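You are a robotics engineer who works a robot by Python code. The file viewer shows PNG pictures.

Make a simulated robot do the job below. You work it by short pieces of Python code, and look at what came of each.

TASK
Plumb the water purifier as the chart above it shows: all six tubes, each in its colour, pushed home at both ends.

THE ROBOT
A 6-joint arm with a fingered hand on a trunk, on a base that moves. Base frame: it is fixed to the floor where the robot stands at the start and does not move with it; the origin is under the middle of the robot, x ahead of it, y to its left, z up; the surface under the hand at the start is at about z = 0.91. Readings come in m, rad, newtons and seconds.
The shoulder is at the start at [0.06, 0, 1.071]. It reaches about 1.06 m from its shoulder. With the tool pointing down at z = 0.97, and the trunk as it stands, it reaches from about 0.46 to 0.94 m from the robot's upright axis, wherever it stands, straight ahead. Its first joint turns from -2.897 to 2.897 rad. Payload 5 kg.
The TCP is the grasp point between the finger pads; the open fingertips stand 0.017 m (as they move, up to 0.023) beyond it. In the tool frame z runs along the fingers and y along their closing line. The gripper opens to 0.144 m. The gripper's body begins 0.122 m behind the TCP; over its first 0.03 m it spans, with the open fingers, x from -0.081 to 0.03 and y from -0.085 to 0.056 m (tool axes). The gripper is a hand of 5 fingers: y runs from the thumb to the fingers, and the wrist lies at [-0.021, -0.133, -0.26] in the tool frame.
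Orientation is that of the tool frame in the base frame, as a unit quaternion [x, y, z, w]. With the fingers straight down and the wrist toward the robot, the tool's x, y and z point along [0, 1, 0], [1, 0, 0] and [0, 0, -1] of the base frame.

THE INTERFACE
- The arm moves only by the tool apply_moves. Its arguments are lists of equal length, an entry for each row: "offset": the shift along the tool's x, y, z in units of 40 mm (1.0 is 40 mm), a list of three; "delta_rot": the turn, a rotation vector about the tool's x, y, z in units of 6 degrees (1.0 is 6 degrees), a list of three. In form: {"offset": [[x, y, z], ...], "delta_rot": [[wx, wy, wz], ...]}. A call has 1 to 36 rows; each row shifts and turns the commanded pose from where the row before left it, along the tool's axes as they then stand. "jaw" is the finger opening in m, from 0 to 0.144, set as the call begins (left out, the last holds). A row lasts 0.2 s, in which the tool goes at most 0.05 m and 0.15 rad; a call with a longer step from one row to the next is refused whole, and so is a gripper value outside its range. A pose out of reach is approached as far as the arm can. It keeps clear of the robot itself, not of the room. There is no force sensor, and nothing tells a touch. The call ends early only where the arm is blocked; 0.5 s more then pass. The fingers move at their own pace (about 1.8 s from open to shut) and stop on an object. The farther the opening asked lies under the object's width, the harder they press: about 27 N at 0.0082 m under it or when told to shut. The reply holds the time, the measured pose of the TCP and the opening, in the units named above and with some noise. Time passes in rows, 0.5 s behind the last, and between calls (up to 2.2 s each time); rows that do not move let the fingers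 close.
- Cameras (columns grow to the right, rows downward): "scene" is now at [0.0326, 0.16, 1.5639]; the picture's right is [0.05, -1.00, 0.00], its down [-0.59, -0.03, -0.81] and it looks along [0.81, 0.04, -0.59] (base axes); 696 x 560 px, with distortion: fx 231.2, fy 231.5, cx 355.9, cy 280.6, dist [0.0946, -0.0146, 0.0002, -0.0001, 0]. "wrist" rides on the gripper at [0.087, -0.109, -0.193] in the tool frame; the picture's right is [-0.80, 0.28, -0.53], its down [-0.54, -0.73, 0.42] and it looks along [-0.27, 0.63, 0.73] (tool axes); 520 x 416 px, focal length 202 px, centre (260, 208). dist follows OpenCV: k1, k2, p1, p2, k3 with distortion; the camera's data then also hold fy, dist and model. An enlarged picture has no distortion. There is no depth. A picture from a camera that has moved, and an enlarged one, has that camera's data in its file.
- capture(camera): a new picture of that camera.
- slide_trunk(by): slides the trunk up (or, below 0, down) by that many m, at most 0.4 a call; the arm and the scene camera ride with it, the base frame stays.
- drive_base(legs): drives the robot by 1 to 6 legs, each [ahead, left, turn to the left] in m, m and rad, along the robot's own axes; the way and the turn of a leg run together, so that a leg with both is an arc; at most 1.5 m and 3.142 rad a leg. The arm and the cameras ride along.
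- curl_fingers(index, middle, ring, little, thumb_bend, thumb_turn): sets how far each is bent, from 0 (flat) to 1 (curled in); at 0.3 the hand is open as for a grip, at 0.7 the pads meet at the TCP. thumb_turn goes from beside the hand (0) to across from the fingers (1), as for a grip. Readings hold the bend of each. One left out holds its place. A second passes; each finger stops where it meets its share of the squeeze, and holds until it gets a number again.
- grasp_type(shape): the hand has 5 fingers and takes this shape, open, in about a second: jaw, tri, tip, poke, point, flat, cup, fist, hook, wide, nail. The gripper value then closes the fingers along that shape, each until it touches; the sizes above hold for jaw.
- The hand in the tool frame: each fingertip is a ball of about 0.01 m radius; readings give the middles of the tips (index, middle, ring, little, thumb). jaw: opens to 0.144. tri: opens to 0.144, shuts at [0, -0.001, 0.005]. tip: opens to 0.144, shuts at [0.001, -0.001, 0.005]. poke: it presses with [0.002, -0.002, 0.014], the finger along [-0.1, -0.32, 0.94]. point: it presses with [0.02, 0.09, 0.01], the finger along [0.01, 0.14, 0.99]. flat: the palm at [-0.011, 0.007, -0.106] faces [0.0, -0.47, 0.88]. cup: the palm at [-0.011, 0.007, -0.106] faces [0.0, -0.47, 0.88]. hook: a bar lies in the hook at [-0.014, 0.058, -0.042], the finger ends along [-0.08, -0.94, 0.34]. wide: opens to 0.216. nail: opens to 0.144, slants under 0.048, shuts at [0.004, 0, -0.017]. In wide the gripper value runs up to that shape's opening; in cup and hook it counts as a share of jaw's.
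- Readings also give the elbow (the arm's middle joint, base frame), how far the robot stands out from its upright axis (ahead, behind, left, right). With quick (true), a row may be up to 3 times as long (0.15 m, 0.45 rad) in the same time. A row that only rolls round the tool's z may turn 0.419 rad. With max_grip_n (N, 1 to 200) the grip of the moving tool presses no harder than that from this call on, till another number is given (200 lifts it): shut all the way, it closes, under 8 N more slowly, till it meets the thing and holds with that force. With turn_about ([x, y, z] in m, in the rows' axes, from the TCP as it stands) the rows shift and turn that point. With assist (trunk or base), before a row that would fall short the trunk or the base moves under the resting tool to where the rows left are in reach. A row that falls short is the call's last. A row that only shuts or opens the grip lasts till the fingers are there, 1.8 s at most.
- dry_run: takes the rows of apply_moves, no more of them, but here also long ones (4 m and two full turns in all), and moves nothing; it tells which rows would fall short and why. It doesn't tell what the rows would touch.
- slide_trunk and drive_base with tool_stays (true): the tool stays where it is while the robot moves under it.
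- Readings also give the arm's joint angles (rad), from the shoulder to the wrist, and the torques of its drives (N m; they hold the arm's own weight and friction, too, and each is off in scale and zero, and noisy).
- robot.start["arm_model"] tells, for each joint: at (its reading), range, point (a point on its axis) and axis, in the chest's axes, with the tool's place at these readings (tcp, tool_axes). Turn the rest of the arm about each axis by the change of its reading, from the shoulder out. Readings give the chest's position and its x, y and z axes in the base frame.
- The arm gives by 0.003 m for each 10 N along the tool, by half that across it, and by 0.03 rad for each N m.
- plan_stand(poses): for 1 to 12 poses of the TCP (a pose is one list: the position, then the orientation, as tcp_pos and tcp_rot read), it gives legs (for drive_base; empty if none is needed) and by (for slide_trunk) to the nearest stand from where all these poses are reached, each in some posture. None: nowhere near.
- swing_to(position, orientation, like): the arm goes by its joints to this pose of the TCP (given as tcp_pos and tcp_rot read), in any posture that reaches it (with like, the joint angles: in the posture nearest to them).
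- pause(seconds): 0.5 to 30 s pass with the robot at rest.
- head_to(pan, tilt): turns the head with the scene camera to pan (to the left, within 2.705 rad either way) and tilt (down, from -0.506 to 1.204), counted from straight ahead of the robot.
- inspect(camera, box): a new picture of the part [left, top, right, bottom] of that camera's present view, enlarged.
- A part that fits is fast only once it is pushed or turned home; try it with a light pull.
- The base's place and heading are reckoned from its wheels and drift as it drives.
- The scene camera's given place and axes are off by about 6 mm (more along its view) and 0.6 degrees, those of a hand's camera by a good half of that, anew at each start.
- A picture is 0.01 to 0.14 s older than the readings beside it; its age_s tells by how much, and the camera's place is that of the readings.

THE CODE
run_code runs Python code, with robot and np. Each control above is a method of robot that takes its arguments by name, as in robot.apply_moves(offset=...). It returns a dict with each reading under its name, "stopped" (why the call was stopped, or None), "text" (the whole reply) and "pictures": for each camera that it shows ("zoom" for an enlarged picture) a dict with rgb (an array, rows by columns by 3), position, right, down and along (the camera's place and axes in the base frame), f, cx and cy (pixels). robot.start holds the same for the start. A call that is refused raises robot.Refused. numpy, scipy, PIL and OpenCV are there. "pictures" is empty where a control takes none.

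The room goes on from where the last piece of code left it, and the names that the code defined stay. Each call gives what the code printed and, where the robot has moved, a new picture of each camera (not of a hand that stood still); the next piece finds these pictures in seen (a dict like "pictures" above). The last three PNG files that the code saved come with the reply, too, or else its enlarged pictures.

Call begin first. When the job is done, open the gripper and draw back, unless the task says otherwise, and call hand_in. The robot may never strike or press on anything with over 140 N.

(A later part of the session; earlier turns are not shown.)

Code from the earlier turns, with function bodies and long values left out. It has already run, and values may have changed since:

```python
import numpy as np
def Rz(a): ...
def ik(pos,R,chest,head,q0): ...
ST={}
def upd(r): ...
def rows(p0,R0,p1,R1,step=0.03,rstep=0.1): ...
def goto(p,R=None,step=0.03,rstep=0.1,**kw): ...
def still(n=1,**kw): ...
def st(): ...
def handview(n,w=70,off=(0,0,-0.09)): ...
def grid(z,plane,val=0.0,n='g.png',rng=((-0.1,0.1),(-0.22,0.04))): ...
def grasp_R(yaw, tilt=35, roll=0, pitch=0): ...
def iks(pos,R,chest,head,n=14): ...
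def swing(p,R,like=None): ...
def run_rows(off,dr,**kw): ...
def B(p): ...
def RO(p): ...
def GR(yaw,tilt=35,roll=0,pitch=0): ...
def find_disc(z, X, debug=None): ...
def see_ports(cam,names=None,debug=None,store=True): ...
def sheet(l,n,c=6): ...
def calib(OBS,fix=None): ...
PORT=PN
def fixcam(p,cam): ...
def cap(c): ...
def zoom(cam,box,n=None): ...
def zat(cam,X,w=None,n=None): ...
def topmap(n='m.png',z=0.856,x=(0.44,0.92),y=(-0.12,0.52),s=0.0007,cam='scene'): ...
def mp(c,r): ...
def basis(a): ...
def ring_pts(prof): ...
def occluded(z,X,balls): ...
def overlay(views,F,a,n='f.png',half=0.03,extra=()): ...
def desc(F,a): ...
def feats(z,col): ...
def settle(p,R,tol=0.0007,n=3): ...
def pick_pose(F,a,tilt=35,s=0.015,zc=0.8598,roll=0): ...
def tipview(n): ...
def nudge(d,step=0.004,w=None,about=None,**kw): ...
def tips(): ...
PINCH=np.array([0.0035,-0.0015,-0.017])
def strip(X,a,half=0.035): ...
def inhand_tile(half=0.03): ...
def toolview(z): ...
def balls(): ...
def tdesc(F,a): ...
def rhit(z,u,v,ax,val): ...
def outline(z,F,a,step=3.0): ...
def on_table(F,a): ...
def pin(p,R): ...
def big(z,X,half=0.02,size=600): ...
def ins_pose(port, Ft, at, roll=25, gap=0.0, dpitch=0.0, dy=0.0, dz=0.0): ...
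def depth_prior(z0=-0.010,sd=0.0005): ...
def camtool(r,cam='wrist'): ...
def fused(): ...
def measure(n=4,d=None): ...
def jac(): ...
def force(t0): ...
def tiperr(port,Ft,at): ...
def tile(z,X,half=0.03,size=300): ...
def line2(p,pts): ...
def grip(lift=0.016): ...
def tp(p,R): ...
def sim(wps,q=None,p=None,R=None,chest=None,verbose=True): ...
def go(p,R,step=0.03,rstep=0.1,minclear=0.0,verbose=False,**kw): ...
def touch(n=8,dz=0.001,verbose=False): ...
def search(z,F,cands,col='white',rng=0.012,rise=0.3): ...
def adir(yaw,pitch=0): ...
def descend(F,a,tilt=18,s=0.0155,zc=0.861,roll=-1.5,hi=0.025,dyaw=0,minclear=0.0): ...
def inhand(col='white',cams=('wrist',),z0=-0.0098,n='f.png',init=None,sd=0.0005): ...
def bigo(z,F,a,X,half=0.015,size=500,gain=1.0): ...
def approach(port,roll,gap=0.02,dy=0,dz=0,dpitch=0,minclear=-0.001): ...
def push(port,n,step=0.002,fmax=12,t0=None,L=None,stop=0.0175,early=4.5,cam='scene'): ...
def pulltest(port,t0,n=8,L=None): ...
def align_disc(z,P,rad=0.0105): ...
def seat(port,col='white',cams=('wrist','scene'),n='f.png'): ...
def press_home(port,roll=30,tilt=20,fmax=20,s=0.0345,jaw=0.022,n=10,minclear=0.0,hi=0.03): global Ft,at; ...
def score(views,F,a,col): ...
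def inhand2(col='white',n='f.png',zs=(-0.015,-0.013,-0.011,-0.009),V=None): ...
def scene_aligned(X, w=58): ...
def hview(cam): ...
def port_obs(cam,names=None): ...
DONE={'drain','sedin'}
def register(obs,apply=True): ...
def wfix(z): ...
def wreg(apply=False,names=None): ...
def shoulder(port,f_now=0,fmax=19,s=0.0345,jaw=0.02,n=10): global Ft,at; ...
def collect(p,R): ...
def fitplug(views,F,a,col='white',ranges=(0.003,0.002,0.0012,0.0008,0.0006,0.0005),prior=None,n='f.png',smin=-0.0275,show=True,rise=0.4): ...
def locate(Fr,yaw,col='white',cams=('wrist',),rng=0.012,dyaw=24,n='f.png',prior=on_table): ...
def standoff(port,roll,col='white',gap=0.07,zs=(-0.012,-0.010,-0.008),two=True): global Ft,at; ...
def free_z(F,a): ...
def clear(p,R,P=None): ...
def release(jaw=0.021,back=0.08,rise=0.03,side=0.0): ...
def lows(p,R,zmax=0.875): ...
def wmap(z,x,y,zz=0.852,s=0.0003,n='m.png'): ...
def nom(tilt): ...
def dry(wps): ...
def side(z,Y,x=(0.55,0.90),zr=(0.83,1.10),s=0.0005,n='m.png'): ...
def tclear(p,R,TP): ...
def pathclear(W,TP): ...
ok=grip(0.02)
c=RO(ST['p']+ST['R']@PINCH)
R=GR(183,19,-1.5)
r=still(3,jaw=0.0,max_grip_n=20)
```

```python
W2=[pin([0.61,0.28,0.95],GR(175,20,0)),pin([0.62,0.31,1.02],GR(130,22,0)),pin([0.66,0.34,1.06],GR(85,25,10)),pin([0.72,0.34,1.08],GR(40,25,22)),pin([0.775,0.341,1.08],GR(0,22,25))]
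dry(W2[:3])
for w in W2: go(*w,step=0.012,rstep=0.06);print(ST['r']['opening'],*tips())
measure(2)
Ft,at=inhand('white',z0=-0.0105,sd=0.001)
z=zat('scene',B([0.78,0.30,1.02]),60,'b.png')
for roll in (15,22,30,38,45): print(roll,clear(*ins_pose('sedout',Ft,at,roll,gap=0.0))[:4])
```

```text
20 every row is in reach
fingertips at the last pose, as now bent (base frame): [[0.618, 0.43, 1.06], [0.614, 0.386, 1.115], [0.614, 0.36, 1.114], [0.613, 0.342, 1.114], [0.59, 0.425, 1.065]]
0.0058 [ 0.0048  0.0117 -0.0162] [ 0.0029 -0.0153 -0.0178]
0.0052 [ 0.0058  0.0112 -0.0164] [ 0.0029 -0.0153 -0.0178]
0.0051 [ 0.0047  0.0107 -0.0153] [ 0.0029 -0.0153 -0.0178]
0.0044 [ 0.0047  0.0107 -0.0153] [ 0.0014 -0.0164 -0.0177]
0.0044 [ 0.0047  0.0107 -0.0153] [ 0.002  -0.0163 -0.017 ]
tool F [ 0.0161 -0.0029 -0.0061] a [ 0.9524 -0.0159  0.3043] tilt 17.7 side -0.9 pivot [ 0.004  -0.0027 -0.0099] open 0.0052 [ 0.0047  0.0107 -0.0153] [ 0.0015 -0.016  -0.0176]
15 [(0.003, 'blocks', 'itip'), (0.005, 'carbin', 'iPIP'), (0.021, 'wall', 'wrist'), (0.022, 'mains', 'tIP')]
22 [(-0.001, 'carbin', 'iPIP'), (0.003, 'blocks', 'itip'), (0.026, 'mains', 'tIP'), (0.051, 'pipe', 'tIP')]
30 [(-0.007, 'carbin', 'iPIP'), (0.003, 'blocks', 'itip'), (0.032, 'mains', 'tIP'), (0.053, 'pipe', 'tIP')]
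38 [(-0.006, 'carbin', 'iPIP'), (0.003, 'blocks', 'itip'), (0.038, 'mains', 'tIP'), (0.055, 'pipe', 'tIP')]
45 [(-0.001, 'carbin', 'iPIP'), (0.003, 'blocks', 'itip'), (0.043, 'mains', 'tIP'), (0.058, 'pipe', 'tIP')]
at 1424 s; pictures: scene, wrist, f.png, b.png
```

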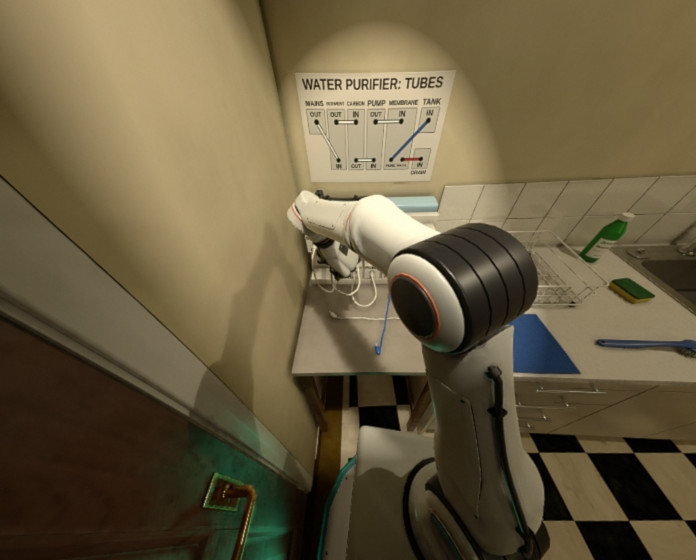

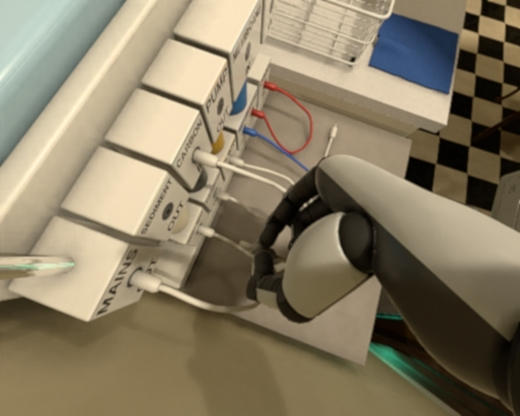

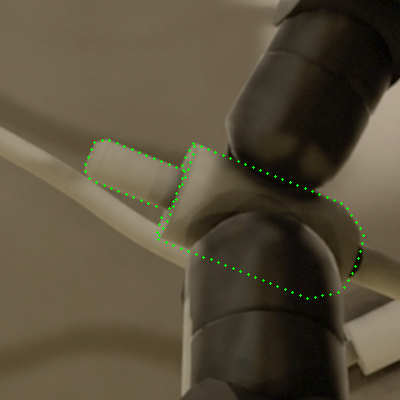

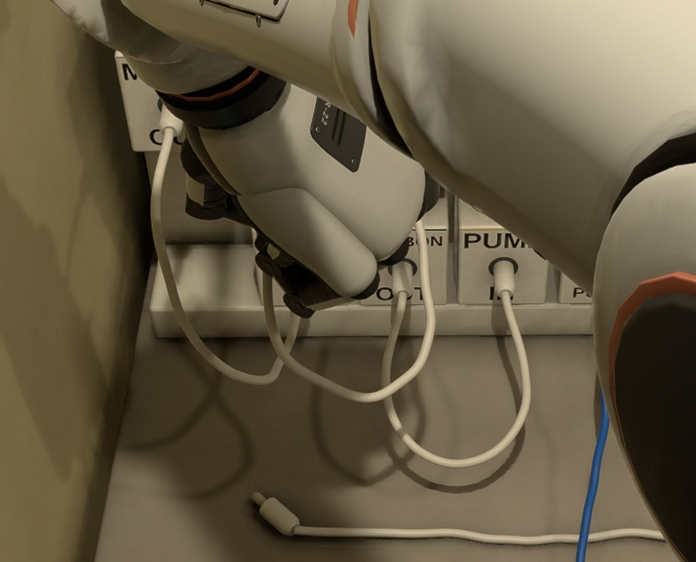

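```python
standoff('sedout',38,'white',gap=0.07)
for roll in (14,16,18): sim([ins_pose('sedout',Ft,at,roll,gap=0.05),ins_pose('sedout',Ft,at,roll,gap=0.0)]);print(roll,clear(*ins_pose('sedout',Ft,at,roll,gap=0.0),ik(*ins_pose('sedout',Ft,at,roll,gap=0.0),ST['chest'],ST['head'],ST['q'])[2])[:4])
```

```text
q [-0.52  0.41  0.    1.5  -0.44  1.2   1.87] err 0.000 dq 0.11 min|q6| 1.20 margin 0.96 [(0.047, 'carbin', 'iPIP'), (0.065, 'mains', 'tIP')]
scene shift px [[-0.0, 0.9]]
tool F [ 0.0159 -0.0026 -0.0057] a [ 0.9498 -0.0083  0.3129] tilt 18.2 side -0.5 pivot [ 0.004  -0.0025 -0.0097] open 0.0046 [ 0.0047  0.0107 -0.0153] [ 0.0012 -0.0151 -0.0167]
[2.43 2.05] tool F [ 0.0153 -0.0016 -0.004 ] a [ 0.9524 -0.0191  0.3043] tilt 17.7 side -1.1 pivot [ 0.004  -0.0014 -0.0076]
[2.39 2.06] tool F [ 0.0152 -0.0015 -0.0037] a [ 0.9533 -0.0225  0.3013] tilt 17.5 side -1.3 pivot [ 0.004  -0.0012 -0.0072]
[2.38 2.07] tool F [ 0.0153 -0.0016 -0.004 ] a [ 0.9533 -0.0216  0.3011] tilt 17.5 side -1.2 pivot [ 0.004  -0.0014 -0.0075]
open 0.0046 [ 0.0047  0.0107 -0.0153] [ 0.0012 -0.0151 -0.0167]
(array([-0.0555, -0.0007, -0.0024]), array([-0.071 , -0.1712])) wrist only (array([-0.0554, -0.001 , -0.0006]), array([-0.2441, -0.9582]))
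q [-0.48  0.61  0.    1.19 -0.47  1.33  1.77] err 0.000 dq 0.11 min|q6| 1.24 margin 1.15 [(-0.007, 'carbin', 'iPIP'), (0.003, 'blocks', 'itip')]
q [-0.67  0.62  0.    1.2  -0.98  1.62  1.88] err 0.000 dq 0.12 min|q6| 1.28 margin 1.09 [(0.011, 'wall', 'j6'), (0.034, 'carbin', 'iDIP')]
q [-0.63  0.78  0.    0.93 -1.01  1.72  1.76] err 0.000 dq 0.14 min|q6| 1.66 margin 0.90 [(0.003, 'blocks', 'itip'), (0.009, 'carbin', 'iPIP')]
14 [(0.003, 'blocks', 'itip'), (0.009, 'carbin', 'iPIP'), (0.011, 'wall', 'j6'), (0.022, 'mains', 'tIP')]
q [-0.65  0.6   0.    1.22 -0.94  1.59  1.89] err 0.000 dq 0.13 min|q6| 1.29 margin 1.09 [(0.02, 'wall', 'j6'), (0.033, 'carbin', 'iPIP')]
q [-0.62  0.76  0.    0.96 -0.97  1.68  1.77] err 0.000 dq 0.14 min|q6| 1.63 margin 0.92 [(0.003, 'blocks', 'itip'), (0.007, 'carbin', 'iPIP')]
16 [(0.003, 'blocks', 'itip'), (0.007, 'carbin', 'iPIP'), (0.02, 'wall', 'j6'), (0.023, 'mains', 'tIP')]
q [-0.64  0.59  0.    1.24 -0.9   1.55  1.89] err 0.000 dq 0.12 min|q6| 1.29 margin 1.10 [(0.029, 'wall', 'j6'), (0.032, 'carbin', 'iPIP')]
q [-0.61  0.74  0.    0.98 -0.92  1.65  1.78] err 0.000 dq 0.14 min|q6| 1.59 margin 0.95 [(0.003, 'blocks', 'itip'), (0.005, 'carbin', 'iPIP')]
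18 [(0.003, 'blocks', 'itip'), (0.005, 'carbin', 'iPIP'), (0.025, 'mains', 'tIP'), (0.029, 'wall', 'j6')]
at 1430 s; pictures: scene, wrist, g.png, f.png, a.png
```

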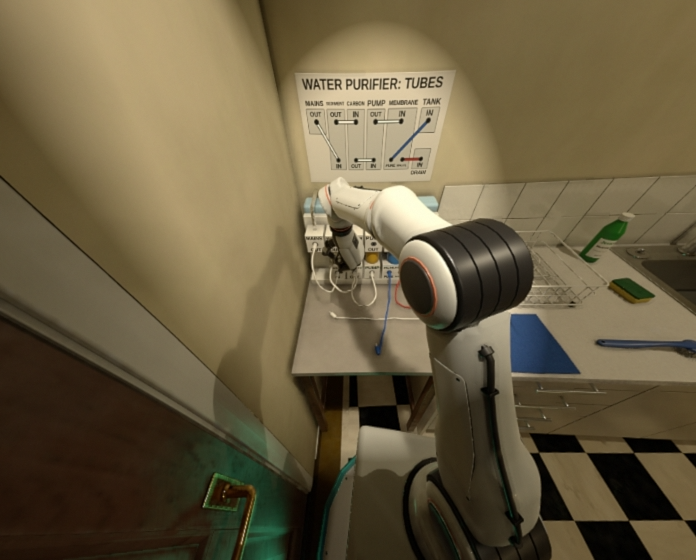

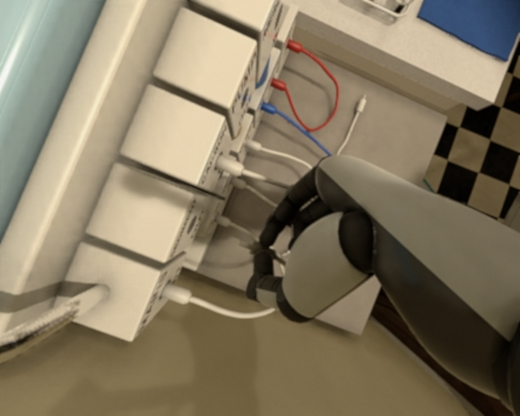

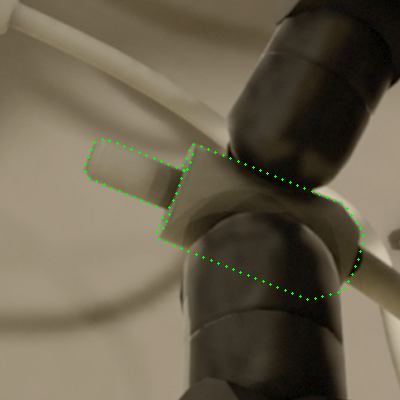

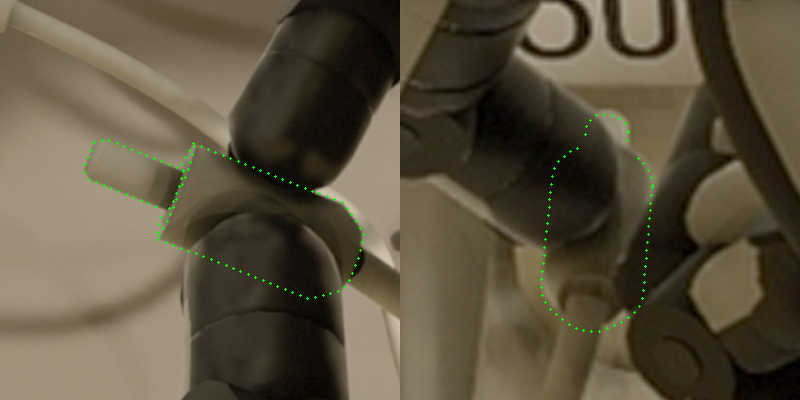

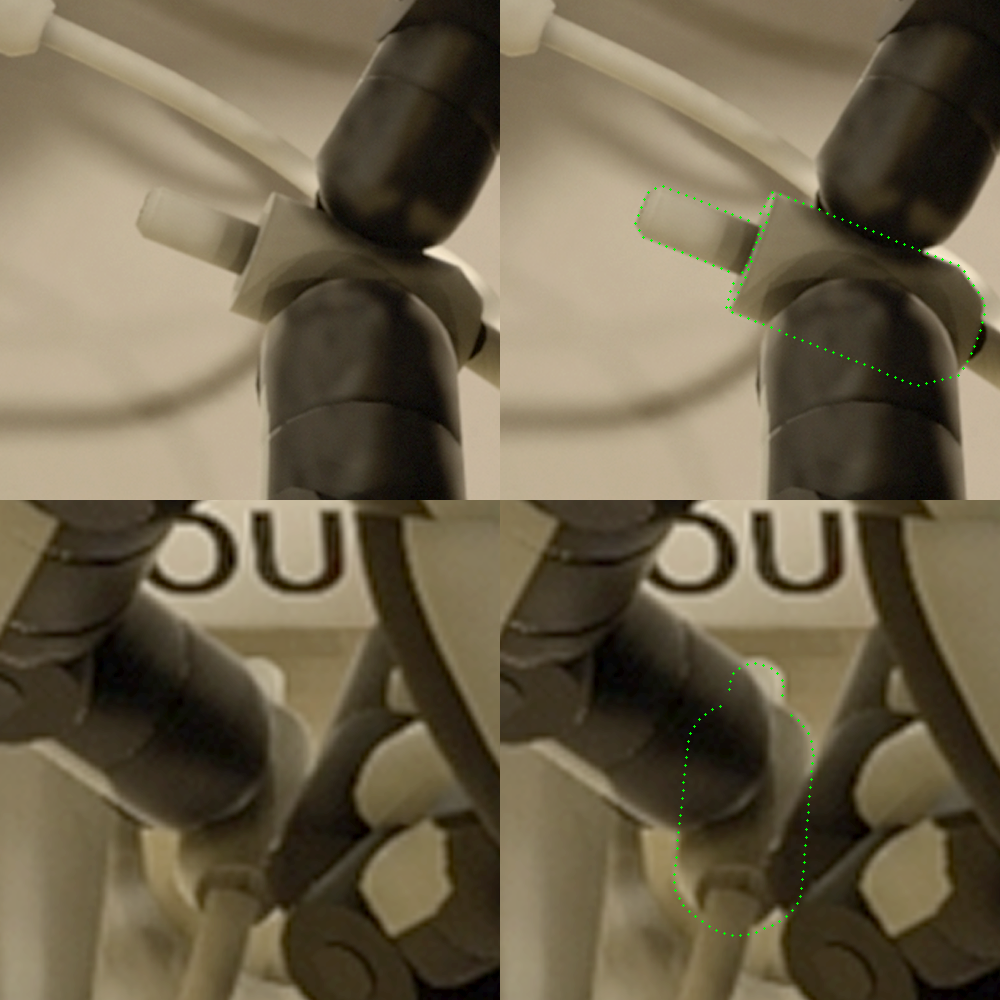

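```python
Ft=0.5*(Ft+ST['w1'][0]);at=at+ST['w1'][1];at/=np.linalg.norm(at)
go(*ins_pose('sedout',Ft,at,17,gap=0.05),step=0.008,rstep=0.04,verbose=True);measure(2)
F1,a1=inhand('white',z0=-0.0087,sd=0.0003,init=(Ft,at))
if np.linalg.norm(F1+0.014*a1-Ft-0.014*at)<0.002: Ft=0.5*(Ft+F1);at=(at+a1)/np.linalg.norm(at+a1)
else: raise RuntimeError('plug shifted')
t0=approach('sedout',17,dpitch=-1)
L=[];e,f=push('sedout',11,t0=t0,fmax=13,stop=0.0145,L=L,cam='wrist');sheet(L,'a.png',5)
```

```text
q [-0.65  0.59  0.    1.24 -0.92  1.55  1.9 ] err 0.000 dq 0.13 min|q6| 1.29 margin 1.09 [(0.025, 'wall', 'j6'), (0.032, 'carbin', 'iPIP')]
tool F [ 0.0155 -0.0024 -0.0049] a [ 0.95   -0.02    0.3116] tilt 18.2 side -1.1 pivot [ 0.004  -0.0021 -0.0087] open 0.005 [ 0.0047  0.0107 -0.0153] [ 0.002  -0.0155 -0.0179]
before [-6.5  0.8 -0. ] [-0.2  0.8]
0 tip mm [-1.1 -0.   0.9] F [ 0.1 -0.  -0.1] 0.005 [ 0.0047  0.0107 -0.0153] [ 0.002  -0.0155 -0.0179]
1 tip mm [ 0.4 -0.7 -0.3] F [-0.1 -0.1  0.3] 0.005 [ 0.0047  0.0107 -0.0153] [ 0.002  -0.0155 -0.0179]
2 tip mm [ 3.2 -0.5 -0.1] F [ 0.2 -0.5  1.1] 0.005 [ 0.0047  0.0107 -0.0153] [ 0.002  -0.0155 -0.0179]
3 tip mm [ 3.8 -0.4  0.2] F [ 1.8 -0.1  1. ] 0.005 [ 0.0047  0.0107 -0.0153] [ 0.0027 -0.0159 -0.0164]
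4 tip mm [ 5.  -1.3 -1.6] F [3.8 1.7 4.5] 0.0035 [ 0.0077  0.0107 -0.0165] [ 0.0013 -0.0165 -0.0167]
5 tip mm [ 7.9 -1.  -0.1] F [3.8 1.7 4.9] 0.0036 [ 0.0077  0.0107 -0.0165] [ 0.0014 -0.0142 -0.0171]
6 tip mm [ 7.9 -0.9 -0.3] F [6.5 2.3 4.2] 0.0035 [ 0.0077  0.0107 -0.0165] [ 0.0021 -0.0161 -0.0158]
7 tip mm [ 8.5 -1.  -0.8] F [9.7 1.4 4.5] 0.0041 [ 0.0077  0.0107 -0.0165] [ 0.0018 -0.0152 -0.0174]
8 tip mm [12.1  0.6  0.2] F [ 5.4 -0.8  1.6] 0.0042 [ 0.005   0.0111 -0.0166] [ 0.0036 -0.0158 -0.0178]
9 tip mm [13.5  1.3  0.8] F [ 8.2 -1.   2.4] 0.0044 [ 0.005   0.0111 -0.0166] [ 0.0043 -0.0159 -0.0172]
10 tip mm [13.8 -0.2  0.4] F [10.9 -0.7  3.3] 0.0044 [ 0.005   0.0111 -0.0166] [ 0.0043 -0.0159 -0.0172]
at 1452 s; pictures: scene, wrist, f.png, a.png
```

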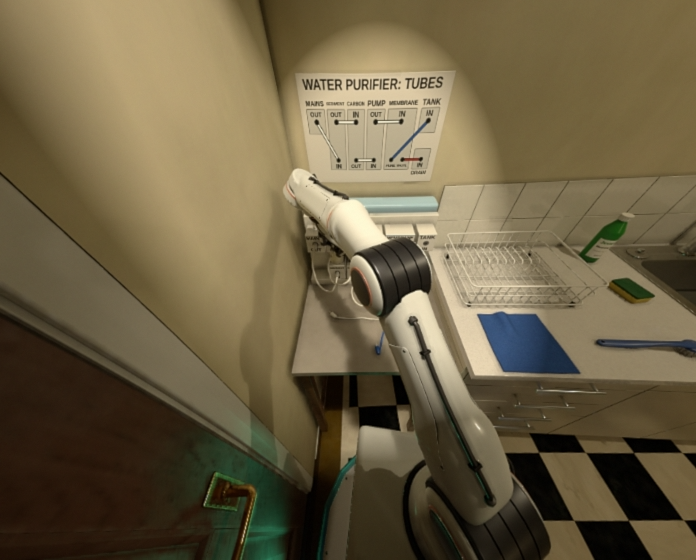

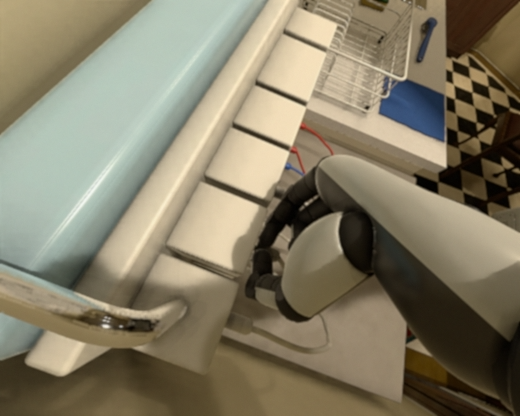

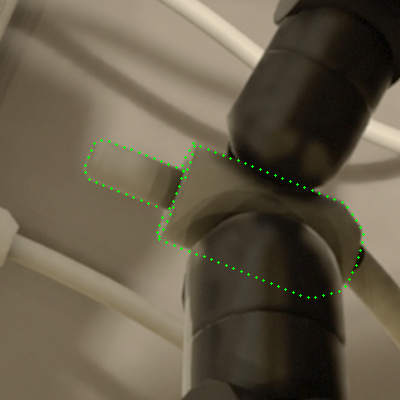

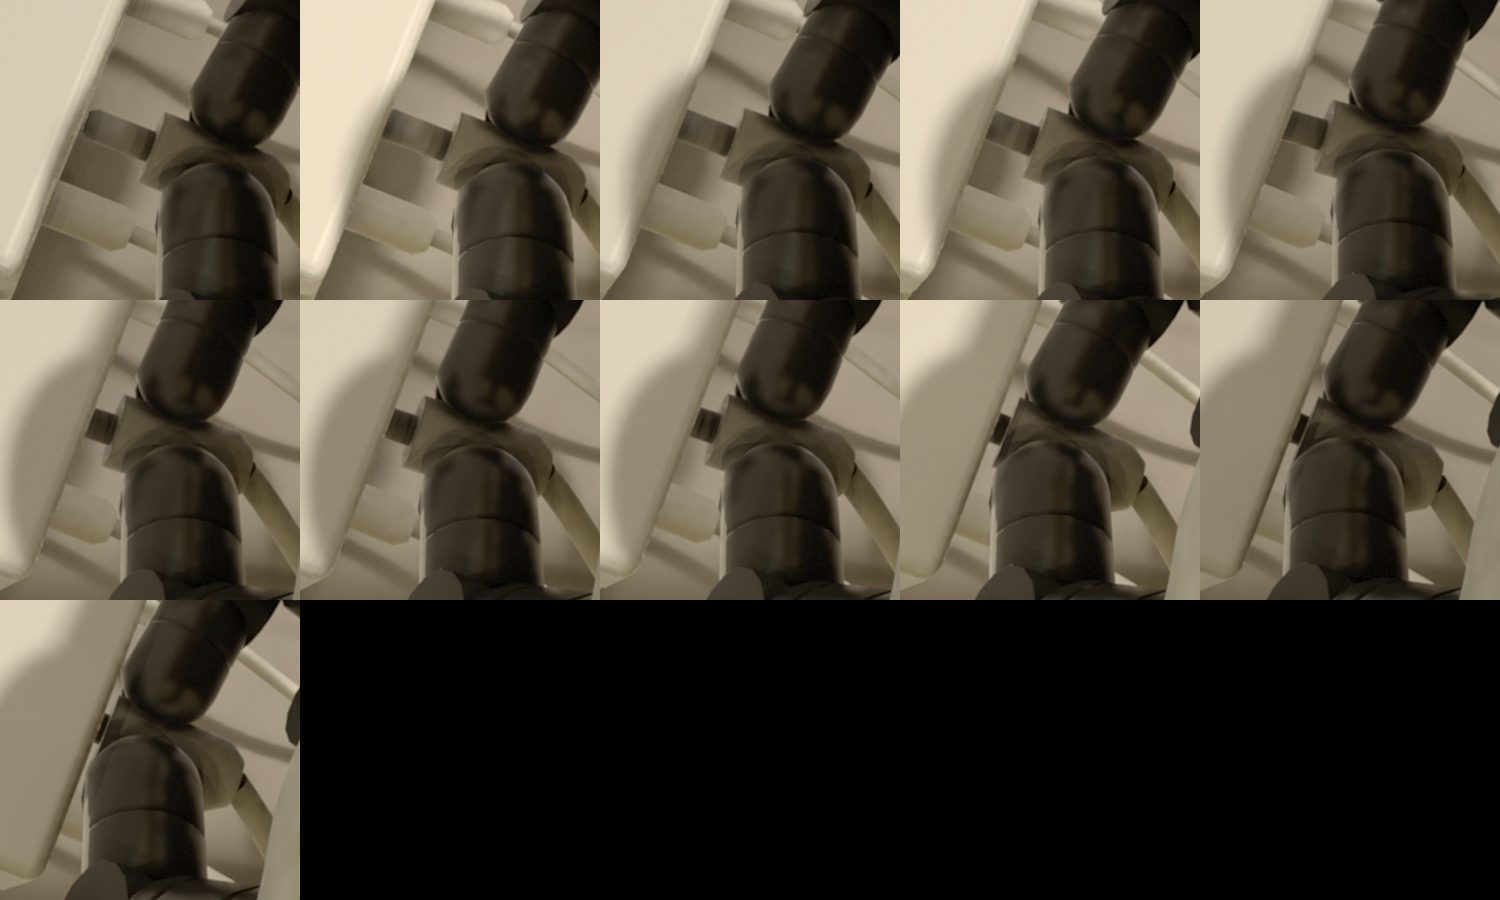

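```python
t0=shoulder('sedout',f[0],jaw=0.017,s=0.036)
z=zat('wrist',PORT['sedout']+B([-0.012,0,0]),None,'b.png')
```

```text
open 0.0172 [ 0.0043  0.019  -0.0158] [ 0.0032 -0.0203 -0.0171]
shut 0.0001 [ 0.0058  0.0078 -0.0147] [ 0.0033 -0.0121 -0.0172] [3.7 0.3 1.6]
0 tip mm [11.1 -0.3 -0.8] F [5.9 0.1 0.4] 0.0001 [ 0.0051  0.0088 -0.0149] [ 0.0023 -0.0113 -0.0174]
1 tip mm [11.3 -0.1 -1. ] F [ 7.9 -0.   0.8] 0.0001 [ 0.0051  0.0088 -0.0149] [ 0.0023 -0.0113 -0.0174]
2 tip mm [13.   0.3 -0.4] F [ 8.6 -0.1  1.2] 0.0001 [ 0.0049  0.0084 -0.015 ] [ 0.0023 -0.0113 -0.0174]
3 tip mm [14.2  0.9 -1. ] F [8.8 0.1 1.1] 0.0001 [ 0.0049  0.0084 -0.015 ] [ 0.0023 -0.0113 -0.0174]
4 tip mm [15.  -0.8 -1.1] F [ 8.9 -0.3  1.1] 0.0001 [ 0.0049  0.0084 -0.015 ] [ 0.0023 -0.0113 -0.0174]
5 tip mm [15.8 -0.6 -0.9] F [12.5  0.1  1.5] 0.0001 [ 0.0049  0.0084 -0.015 ] [ 0.0023 -0.0113 -0.0174]
6 tip mm [16.7 -0.1 -0.5] F [14.9  0.4  1.8] 0.0001 [ 0.0049  0.0084 -0.015 ] [ 0.0023 -0.0113 -0.0174]
7 tip mm [16.9 -0.2 -0.3] F [17.2 -0.3  2.4] 0.0001 [ 0.0049  0.0084 -0.015 ] [ 0.0014 -0.011  -0.017 ]
8 tip mm [16.7  0.4 -0.4] F [19.4 -0.5  3.2] 0.0001 [ 0.0049  0.0084 -0.015 ] [ 0.0014 -0.011  -0.017 ]
unloaded [ 5.7 -1.6  0.6]
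at 1468 s; pictures: scene, wrist, b.png
```

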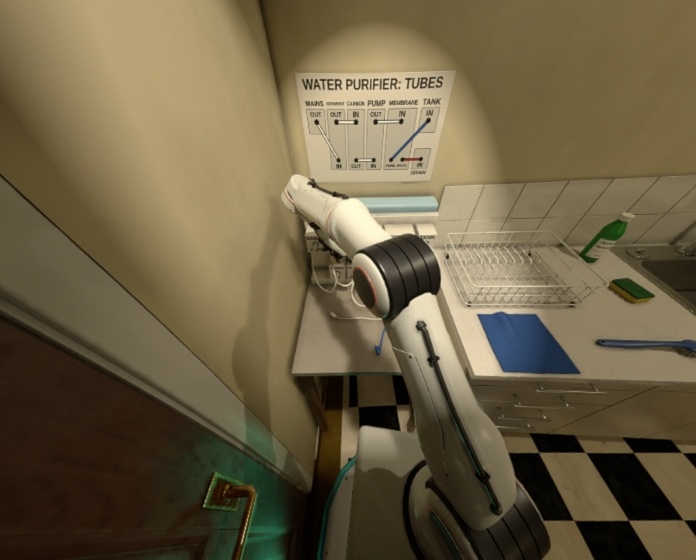

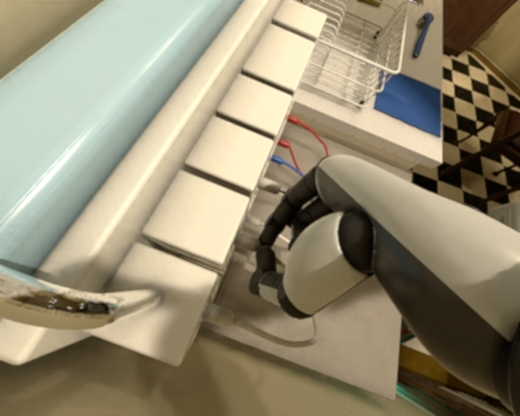

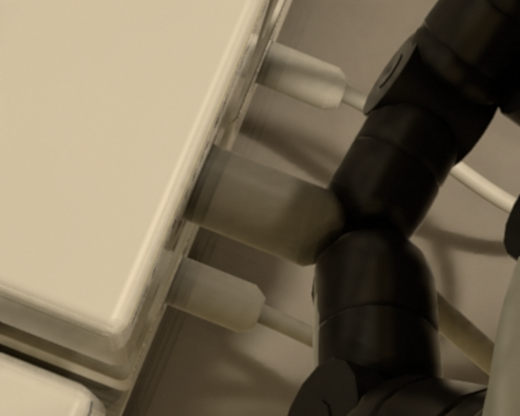

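```python
release(jaw=0.019,back=0.05,rise=0.04,side=-0.02)
go(*pin([0.76,0.24,1.13],GR(30,30,40)),verbose=True);measure(2)
print(seat('sedout','white'))
DONE.add('sedout')
go(*pin([0.66,0.02,1.16],GR(70,35,15)),verbose=True);topmap()
```

```text
released 0.0195 [ 0.0039  0.0203 -0.0156] [ 0.0028 -0.0214 -0.0163]
q [-0.26  0.12  0.    1.82 -0.06  0.97  1.13] err 0.000 dq 0.18 min|q6| 0.97 margin 0.75 [(0.08, 'carbin', 'iDIP'), (0.085, 'wall', 'j6')]
sedout gap mm {'wrist': np.float64(0.5), 'scene': np.float64(0.8)}
[np.float64(0.5), np.float64(0.8)]
q [ 0.36 -0.09  0.    2.03  0.41  1.09 -0.52] err 0.000 dq 0.20 min|q6| 0.91 margin 0.53 [(0.109, 'blocks', 'iPIP'), (0.113, 'carbin', 'iDIP')]
at 1479 s; pictures: scene, wrist, f.png, m.png
```

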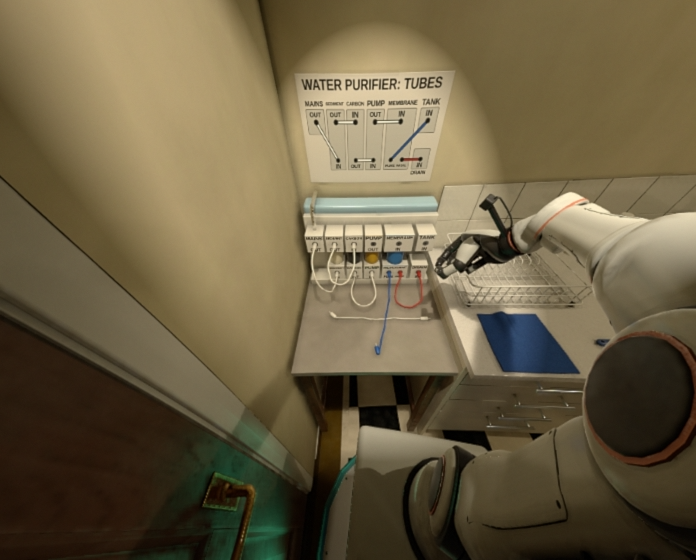

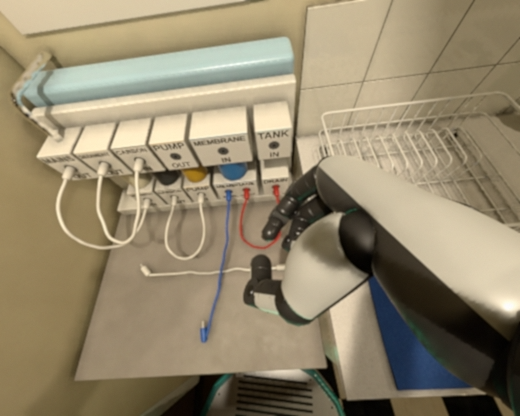

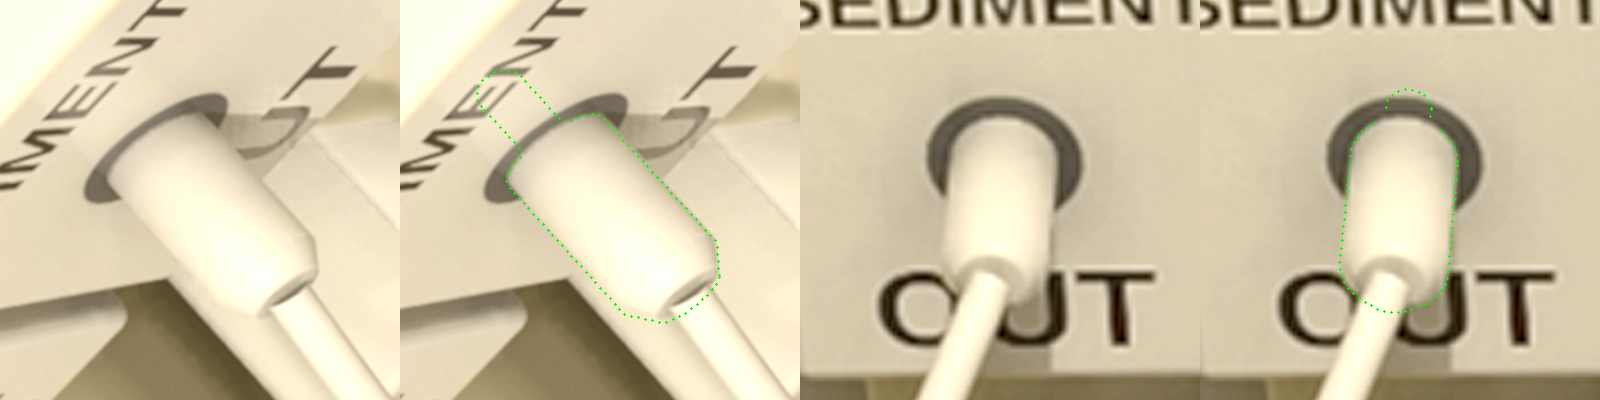

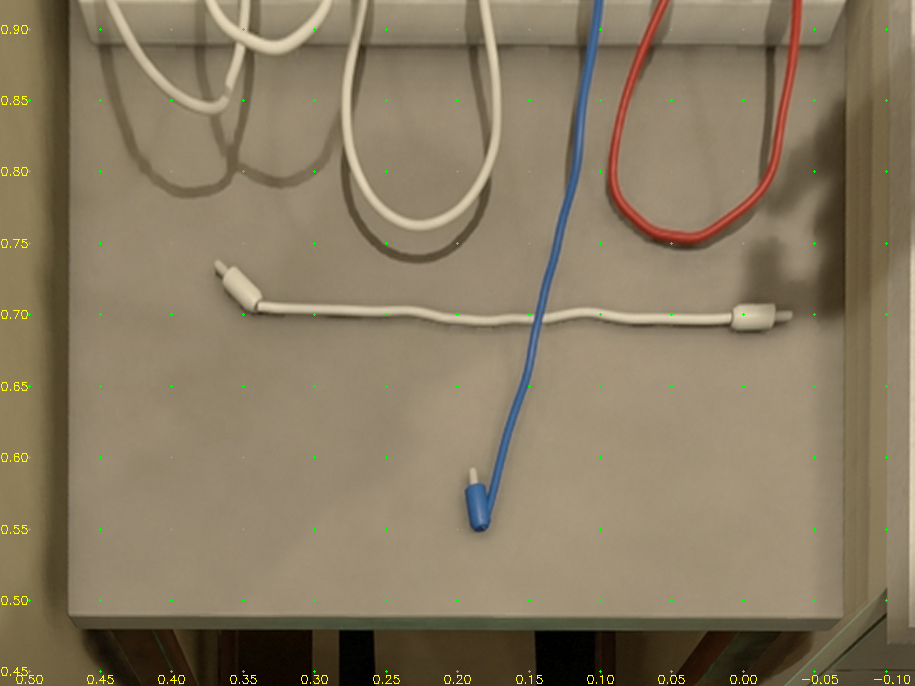

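```python
for cz in (0.95,1.04,1.128):
    ch=ST['chest'].copy();ch[2]=cz;print(cz)
    for yaw,X,Y in ((100,0.548,0.198),(120,0.542,0.196),(140,0.538,0.193),(160,0.536,0.189),(175,0.535,0.185)):
        w=pin([X,Y,0.862],GR(yaw,18,-1.5));q,e,P=ik(*w,ch,ST['head'],np.array([-0.1,0.3,0,2.0,0.6,1.0,-1.8]));print('  ',yaw,q.round(2),'e %.3f'%e)
```

```text
0.95
   100 [-0.1  -0.37  0.    2.57  0.75  0.58 -0.98] e 0.008
   120 [ 0.02 -0.25  0.    2.48  0.75  0.9  -1.5 ] e 0.000
   140 [ 0.04 -0.09  0.    2.33  0.58  1.18 -1.82] e 0.000
   160 [ 0.01  0.06  0.    2.16  0.37  1.43 -2.08] e 0.000
   175 [-0.03  0.16  0.    2.05  0.21  1.6  -2.27] e 0.000
1.04
   100 [-0.09 -0.07  0.    2.57  1.26  0.48 -1.51] e 0.029
   120 [ 0.02 -0.02  0.    2.55  1.11  0.75 -1.88] e 0.000
   140 [ 0.04  0.11  0.    2.39  0.79  1.01 -2.04] e 0.000
   160 [ 0.01  0.24  0.    2.22  0.52  1.23 -2.2 ] e 0.000
   175 [-0.03  0.32  0.    2.1   0.34  1.39 -2.34] e 0.000
1.128
   100 [-0.08  0.25  0.    2.57  1.92  0.56 -2.29] e 0.030
   120 [ 0.02  0.27  0.    2.55  1.51  0.73 -2.36] e 0.000
   140 [ 0.04  0.36  0.    2.39  1.04  0.89 -2.31] e 0.000
   160 [ 0.01  0.45  0.    2.22  0.69  1.07 -2.35] e 0.000
   175 [-0.03  0.51  0.    2.1   0.46  1.21 -2.43] e 0.000
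at 1479 s; pictures: none, as the robot has not moved
```

```python
w=pin([0.60,0.17,1.16],GR(140,15,0));dry([w]);go(*w,verbose=True)
print(clear(w[0]-[0,0,0.17],w[1])[:3])
upd(robot.slide_trunk(by=-0.17));upd(robot.head_to(pan=0.13,tilt=0.68))
go(*pin([0.575,0.16,0.94],GR(150,8,0)),verbose=True)
F,a=locate([0.577,0.188],10,'blue')
r=upd(robot.grasp_type(shape='poke'));print(r['fingertips'],r['opening'],r['bend'])
```

```text
14 every row is in reach
fingertips at the last pose, as now bent (base frame): [[0.583, 0.273, 1.157], [0.592, 0.236, 1.203], [0.612, 0.219, 1.208], [0.627, 0.207, 1.213], [0.561, 0.237, 1.159]]
q [ 0.04 -0.08  0.    1.98  0.33  1.43 -1.64] err 0.000 dq 0.10 min|q6| 1.12 margin 0.53 [(0.124, 'rack', 'lPIP'), (0.182, 'blocks', 'iPIP')]
[(0.13, 'table', 'itip'), (0.18, 'blocks', 'lMCP'), (0.188, 'carbin', 'lMCP')]
q [ 0.05 -0.1   0.    2.11  0.35  1.34 -1.89] err 0.000 dq 0.08 min|q6| 1.34 margin 0.46 [(0.08, 'table', 'itip'), (0.168, 'rack', 'j6')]
F [0.5774 0.1889 0.8565] yaw 9.4 pitch -0.2 score 2.00
[[0.0025, 0.0077, 0.0067], [-0.0134, -0.0058, -0.0636], [-0.0353, -0.0105, -0.0706], [-0.0542, -0.0117, -0.0828], [0.0132, 0.0003, -0.056]] 0.0001 [0.69, 0.92, 0.92, 0.94, 1.0, 0.96]
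at 1492 s; pictures: scene, wrist, f.png
```

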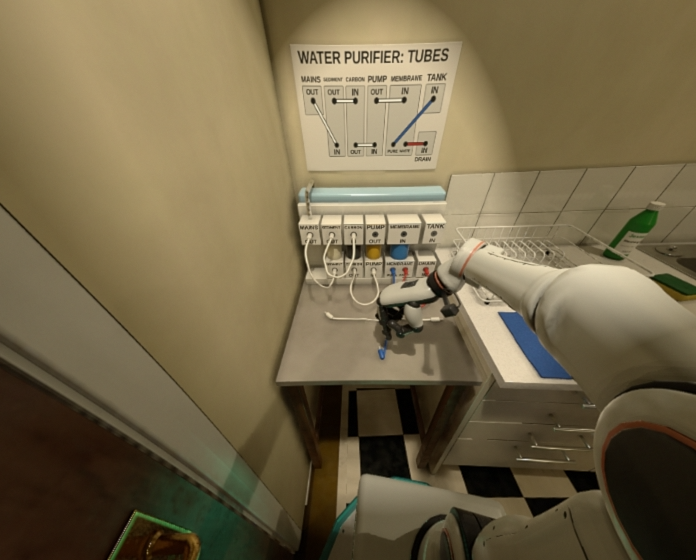

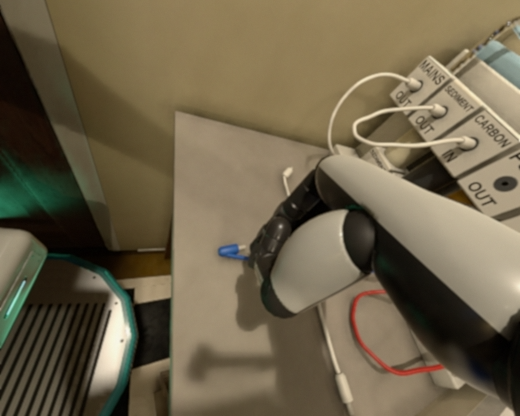

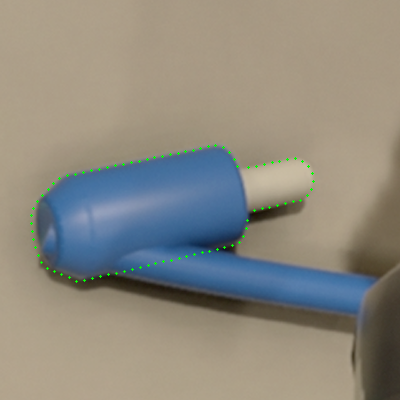

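```python
PK=np.array([0.0025,0.0077,0.0067]);Rp=GR(150,6,0)
def pk(X,R=None):
    R=Rp if R is None else R
    return B(X)-R@PK,R
J=np.array([0.5493,0.1842])
def arc(J,ang,r,z): return [J[0]+r*np.cos(np.radians(ang)),J[1]+r*np.sin(np.radians(ang)),z]
goto(*pk([0.589,0.178,0.885]),0.015,0.06);measure(2,[0,0,0.0015]);goto(*pk([0.589,0.178,0.8665]),0.005,0.05);still(1)
print(RO(fused()[0]+ST['R']@PK))
L=[]
for ang,r_,z_ in ((5,0.039,0.864),(20,0.037,0.862),(40,0.036,0.862),(60,0.036,0.862)):
    goto(*pk(arc(J,ang,r_,z_)),0.004,0.05);L.append(big(zat('scene',B([0.56,0.20,0.856])),B([0.56,0.20,0.856]),0.06,400)[0])
sheet(L,'a.png',4);print(RO(fused()[0]+ST['R']@PK))
```

```text
[0.59   0.1783 0.8672]
[0.5669 0.2169 0.8609]
at 1502 s; pictures: scene, wrist, a.png
```

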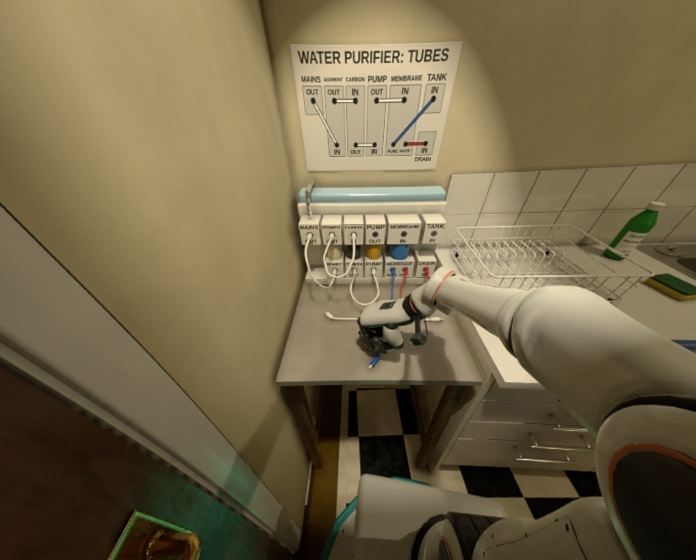

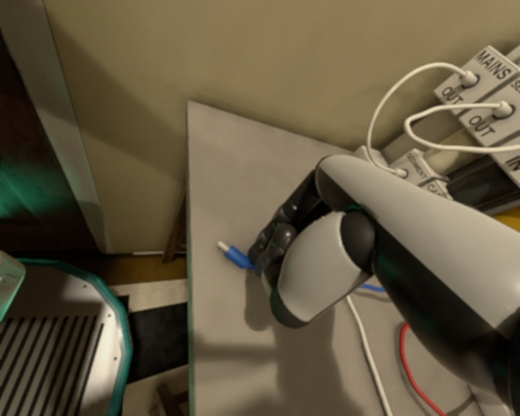

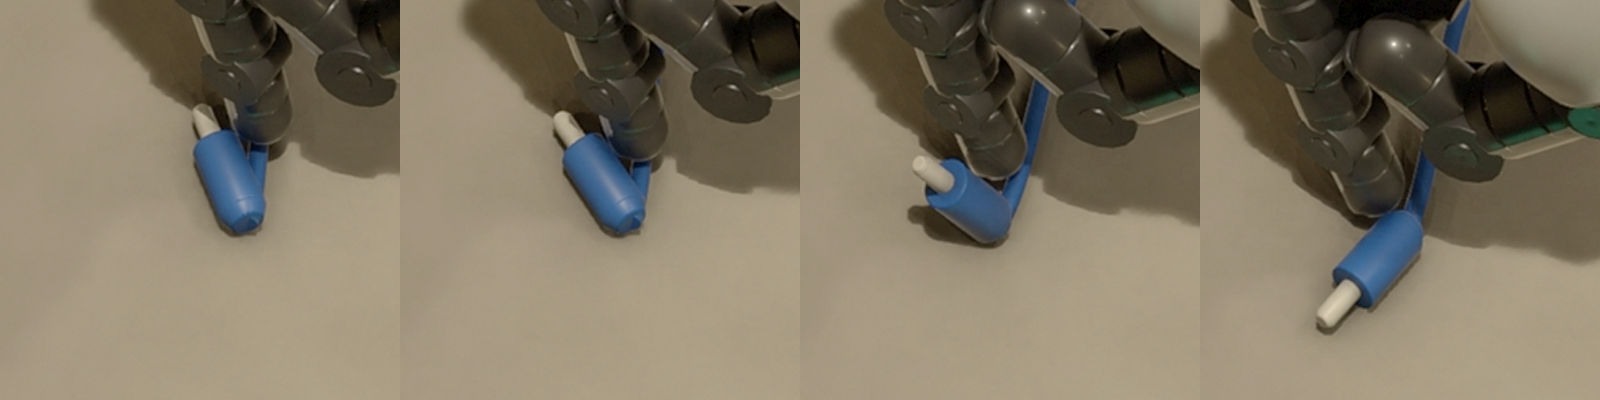

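```python
nudge(B([0.01,0,0.06]),step=0.01)
r=upd(robot.grasp_type(shape='nail'));r=still(5,jaw=0.025,max_grip_n=5);print(r['fingertips'],r['opening'])
z=zat('scene',B([0.54,0.21,0.856]),30,'b.png')
go(*pin([0.56,0.195,0.905],GR(145,18,-1.5)),verbose=True)
F,a=locate([0.529,0.218],145,'blue',rng=0.02,dyaw=32)
```

```text
[[0.0035, 0.0232, -0.016], [-0.0127, -0.004, -0.0671], [-0.0346, -0.0099, -0.0778], [-0.0502, -0.0117, -0.0886], [0.0033, -0.0247, -0.0179]] 0.0262
q [ 0.02 -0.04  0.    2.18  0.47  1.31 -1.82] err 0.000 dq 0.04 min|q6| 1.25 margin 0.39 [(0.045, 'table', 'tIP'), (0.147, 'rack', 'j6')]
F [0.5307 0.2165 0.8564] yaw 141.1 pitch 0.1 score 2.29
at 1511 s; pictures: scene, wrist, b.png, f.png
```

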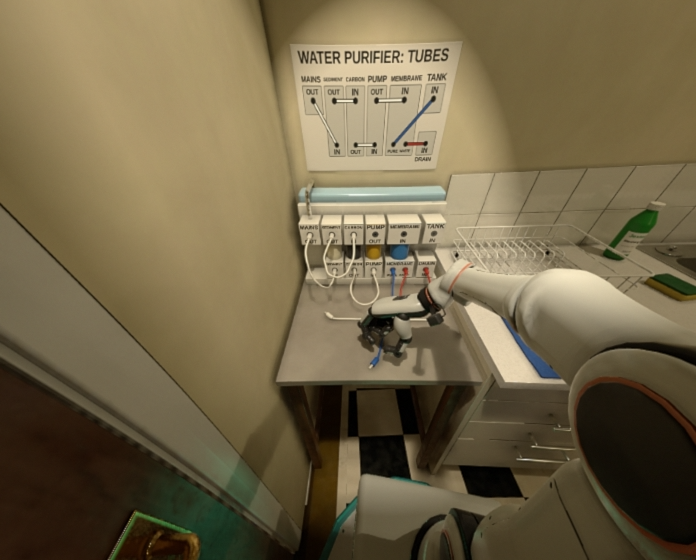

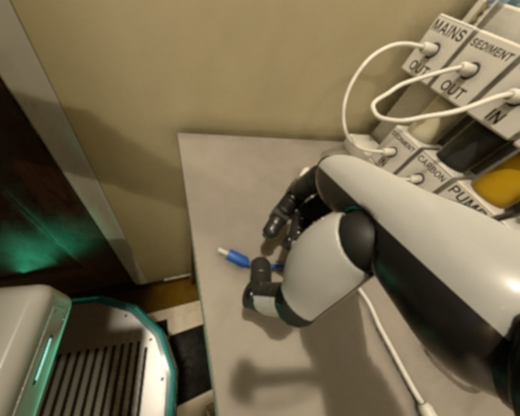

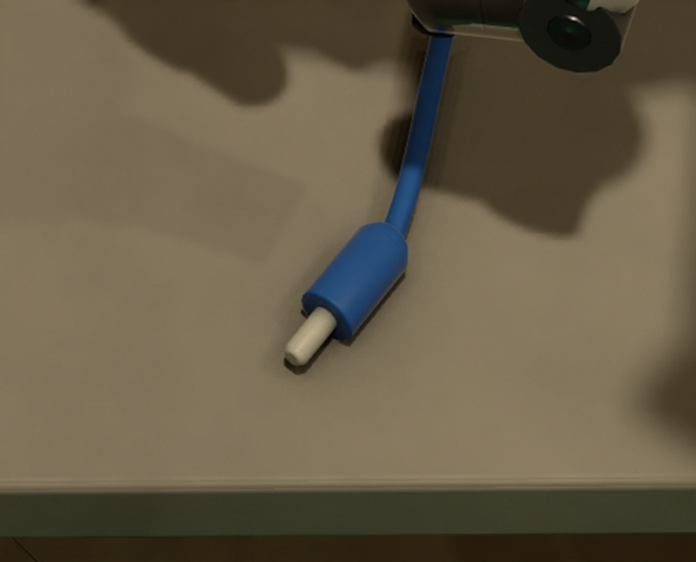

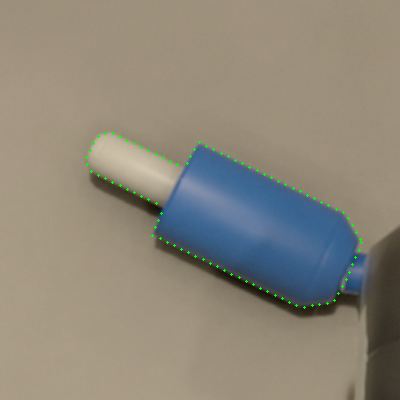

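```python
def grip2(force_n=20,lift=0.02):
    r=still(1,jaw=0.0,max_grip_n=5);r=still(3);print('shut',r['opening'],*tips());L=[inhand_tile()]
    nudge([0,0,0.002]);r=still(3,jaw=0.0,max_grip_n=force_n);print('firm',r['opening'],*tips())
    nudge([0,0,lift],step=0.004);r=still(1);print('lifted',r['opening'],*tips());L.append(inhand_tile());sheet(L,'a.png',2)
    i,t=tips();return i[1]-t[1]>0.022
pg,R=descend(F,a,tilt=19,s=0.016)
ok=grip2();print(ok)
if ok: Ft,at=inhand('blue',z0=-0.0105,sd=0.001)
W=[pin([0.58,0.19,0.93],GR(135,22,0)),pin([0.66,0.16,0.99],GR(95,25,5))]
sim(W);dry(W)
```

```text
q [ 0.01 -0.08  0.    2.28  0.55  1.22 -1.79] err 0.000 dq 0.10 min|q6| 1.22 margin 0.29 [(0.026, 'table', 'tIP'), (0.159, 'rack', 'j6')]
q [ 0.01 -0.04  0.    2.3   0.59  1.18 -1.82] err 0.000 dq 0.05 min|q6| 1.18 margin 0.26 [(0.005, 'table', 'tIP'), (0.154, 'rack', 'j6')]
touch 4 [0.5444 0.2053 0.863 ] [ 0.5  0.6 -4.4] 0.0
shut 0.0086 [ 0.0046  0.0123 -0.0159] [ 0.0027 -0.0185 -0.018 ]
firm 0.007 [ 0.0052  0.0122 -0.0172] [ 0.0027 -0.0185 -0.018 ]
lifted 0.007 [ 0.0052  0.0122 -0.0172] [ 0.0027 -0.0185 -0.018 ]
True
tool F [ 0.0174 -0.0011 -0.0051] a [0.9306 0.0158 0.3656] tilt 21.4 side 0.9 pivot [ 0.004  -0.0014 -0.0103] open 0.007 [ 0.0052  0.0122 -0.0172] [ 0.0027 -0.0185 -0.018 ]
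q [ 0.05 -0.04  0.    2.13  0.47  1.31 -1.62] err 0.000 dq 0.06 min|q6| 1.25 margin 0.33 [(0.039, 'table', 'tIP'), (0.147, 'rack', 'j6')]
q [ 0.03 -0.14  0.    2.06  0.42  0.97 -0.72] err 0.000 dq 0.14 min|q6| 0.97 margin 0.44 [(0.078, 'table', 'itip'), (0.15, 'rack', 'j6')]
11 every row is in reach
fingertips at the last pose, as now bent (base frame): [[0.644, 0.257, 0.987], [0.644, 0.212, 1.042], [0.645, 0.187, 1.041], [0.648, 0.169, 1.041], [0.615, 0.248, 0.991]]
at 1525 s; pictures: scene, wrist, a.png, f.png
```

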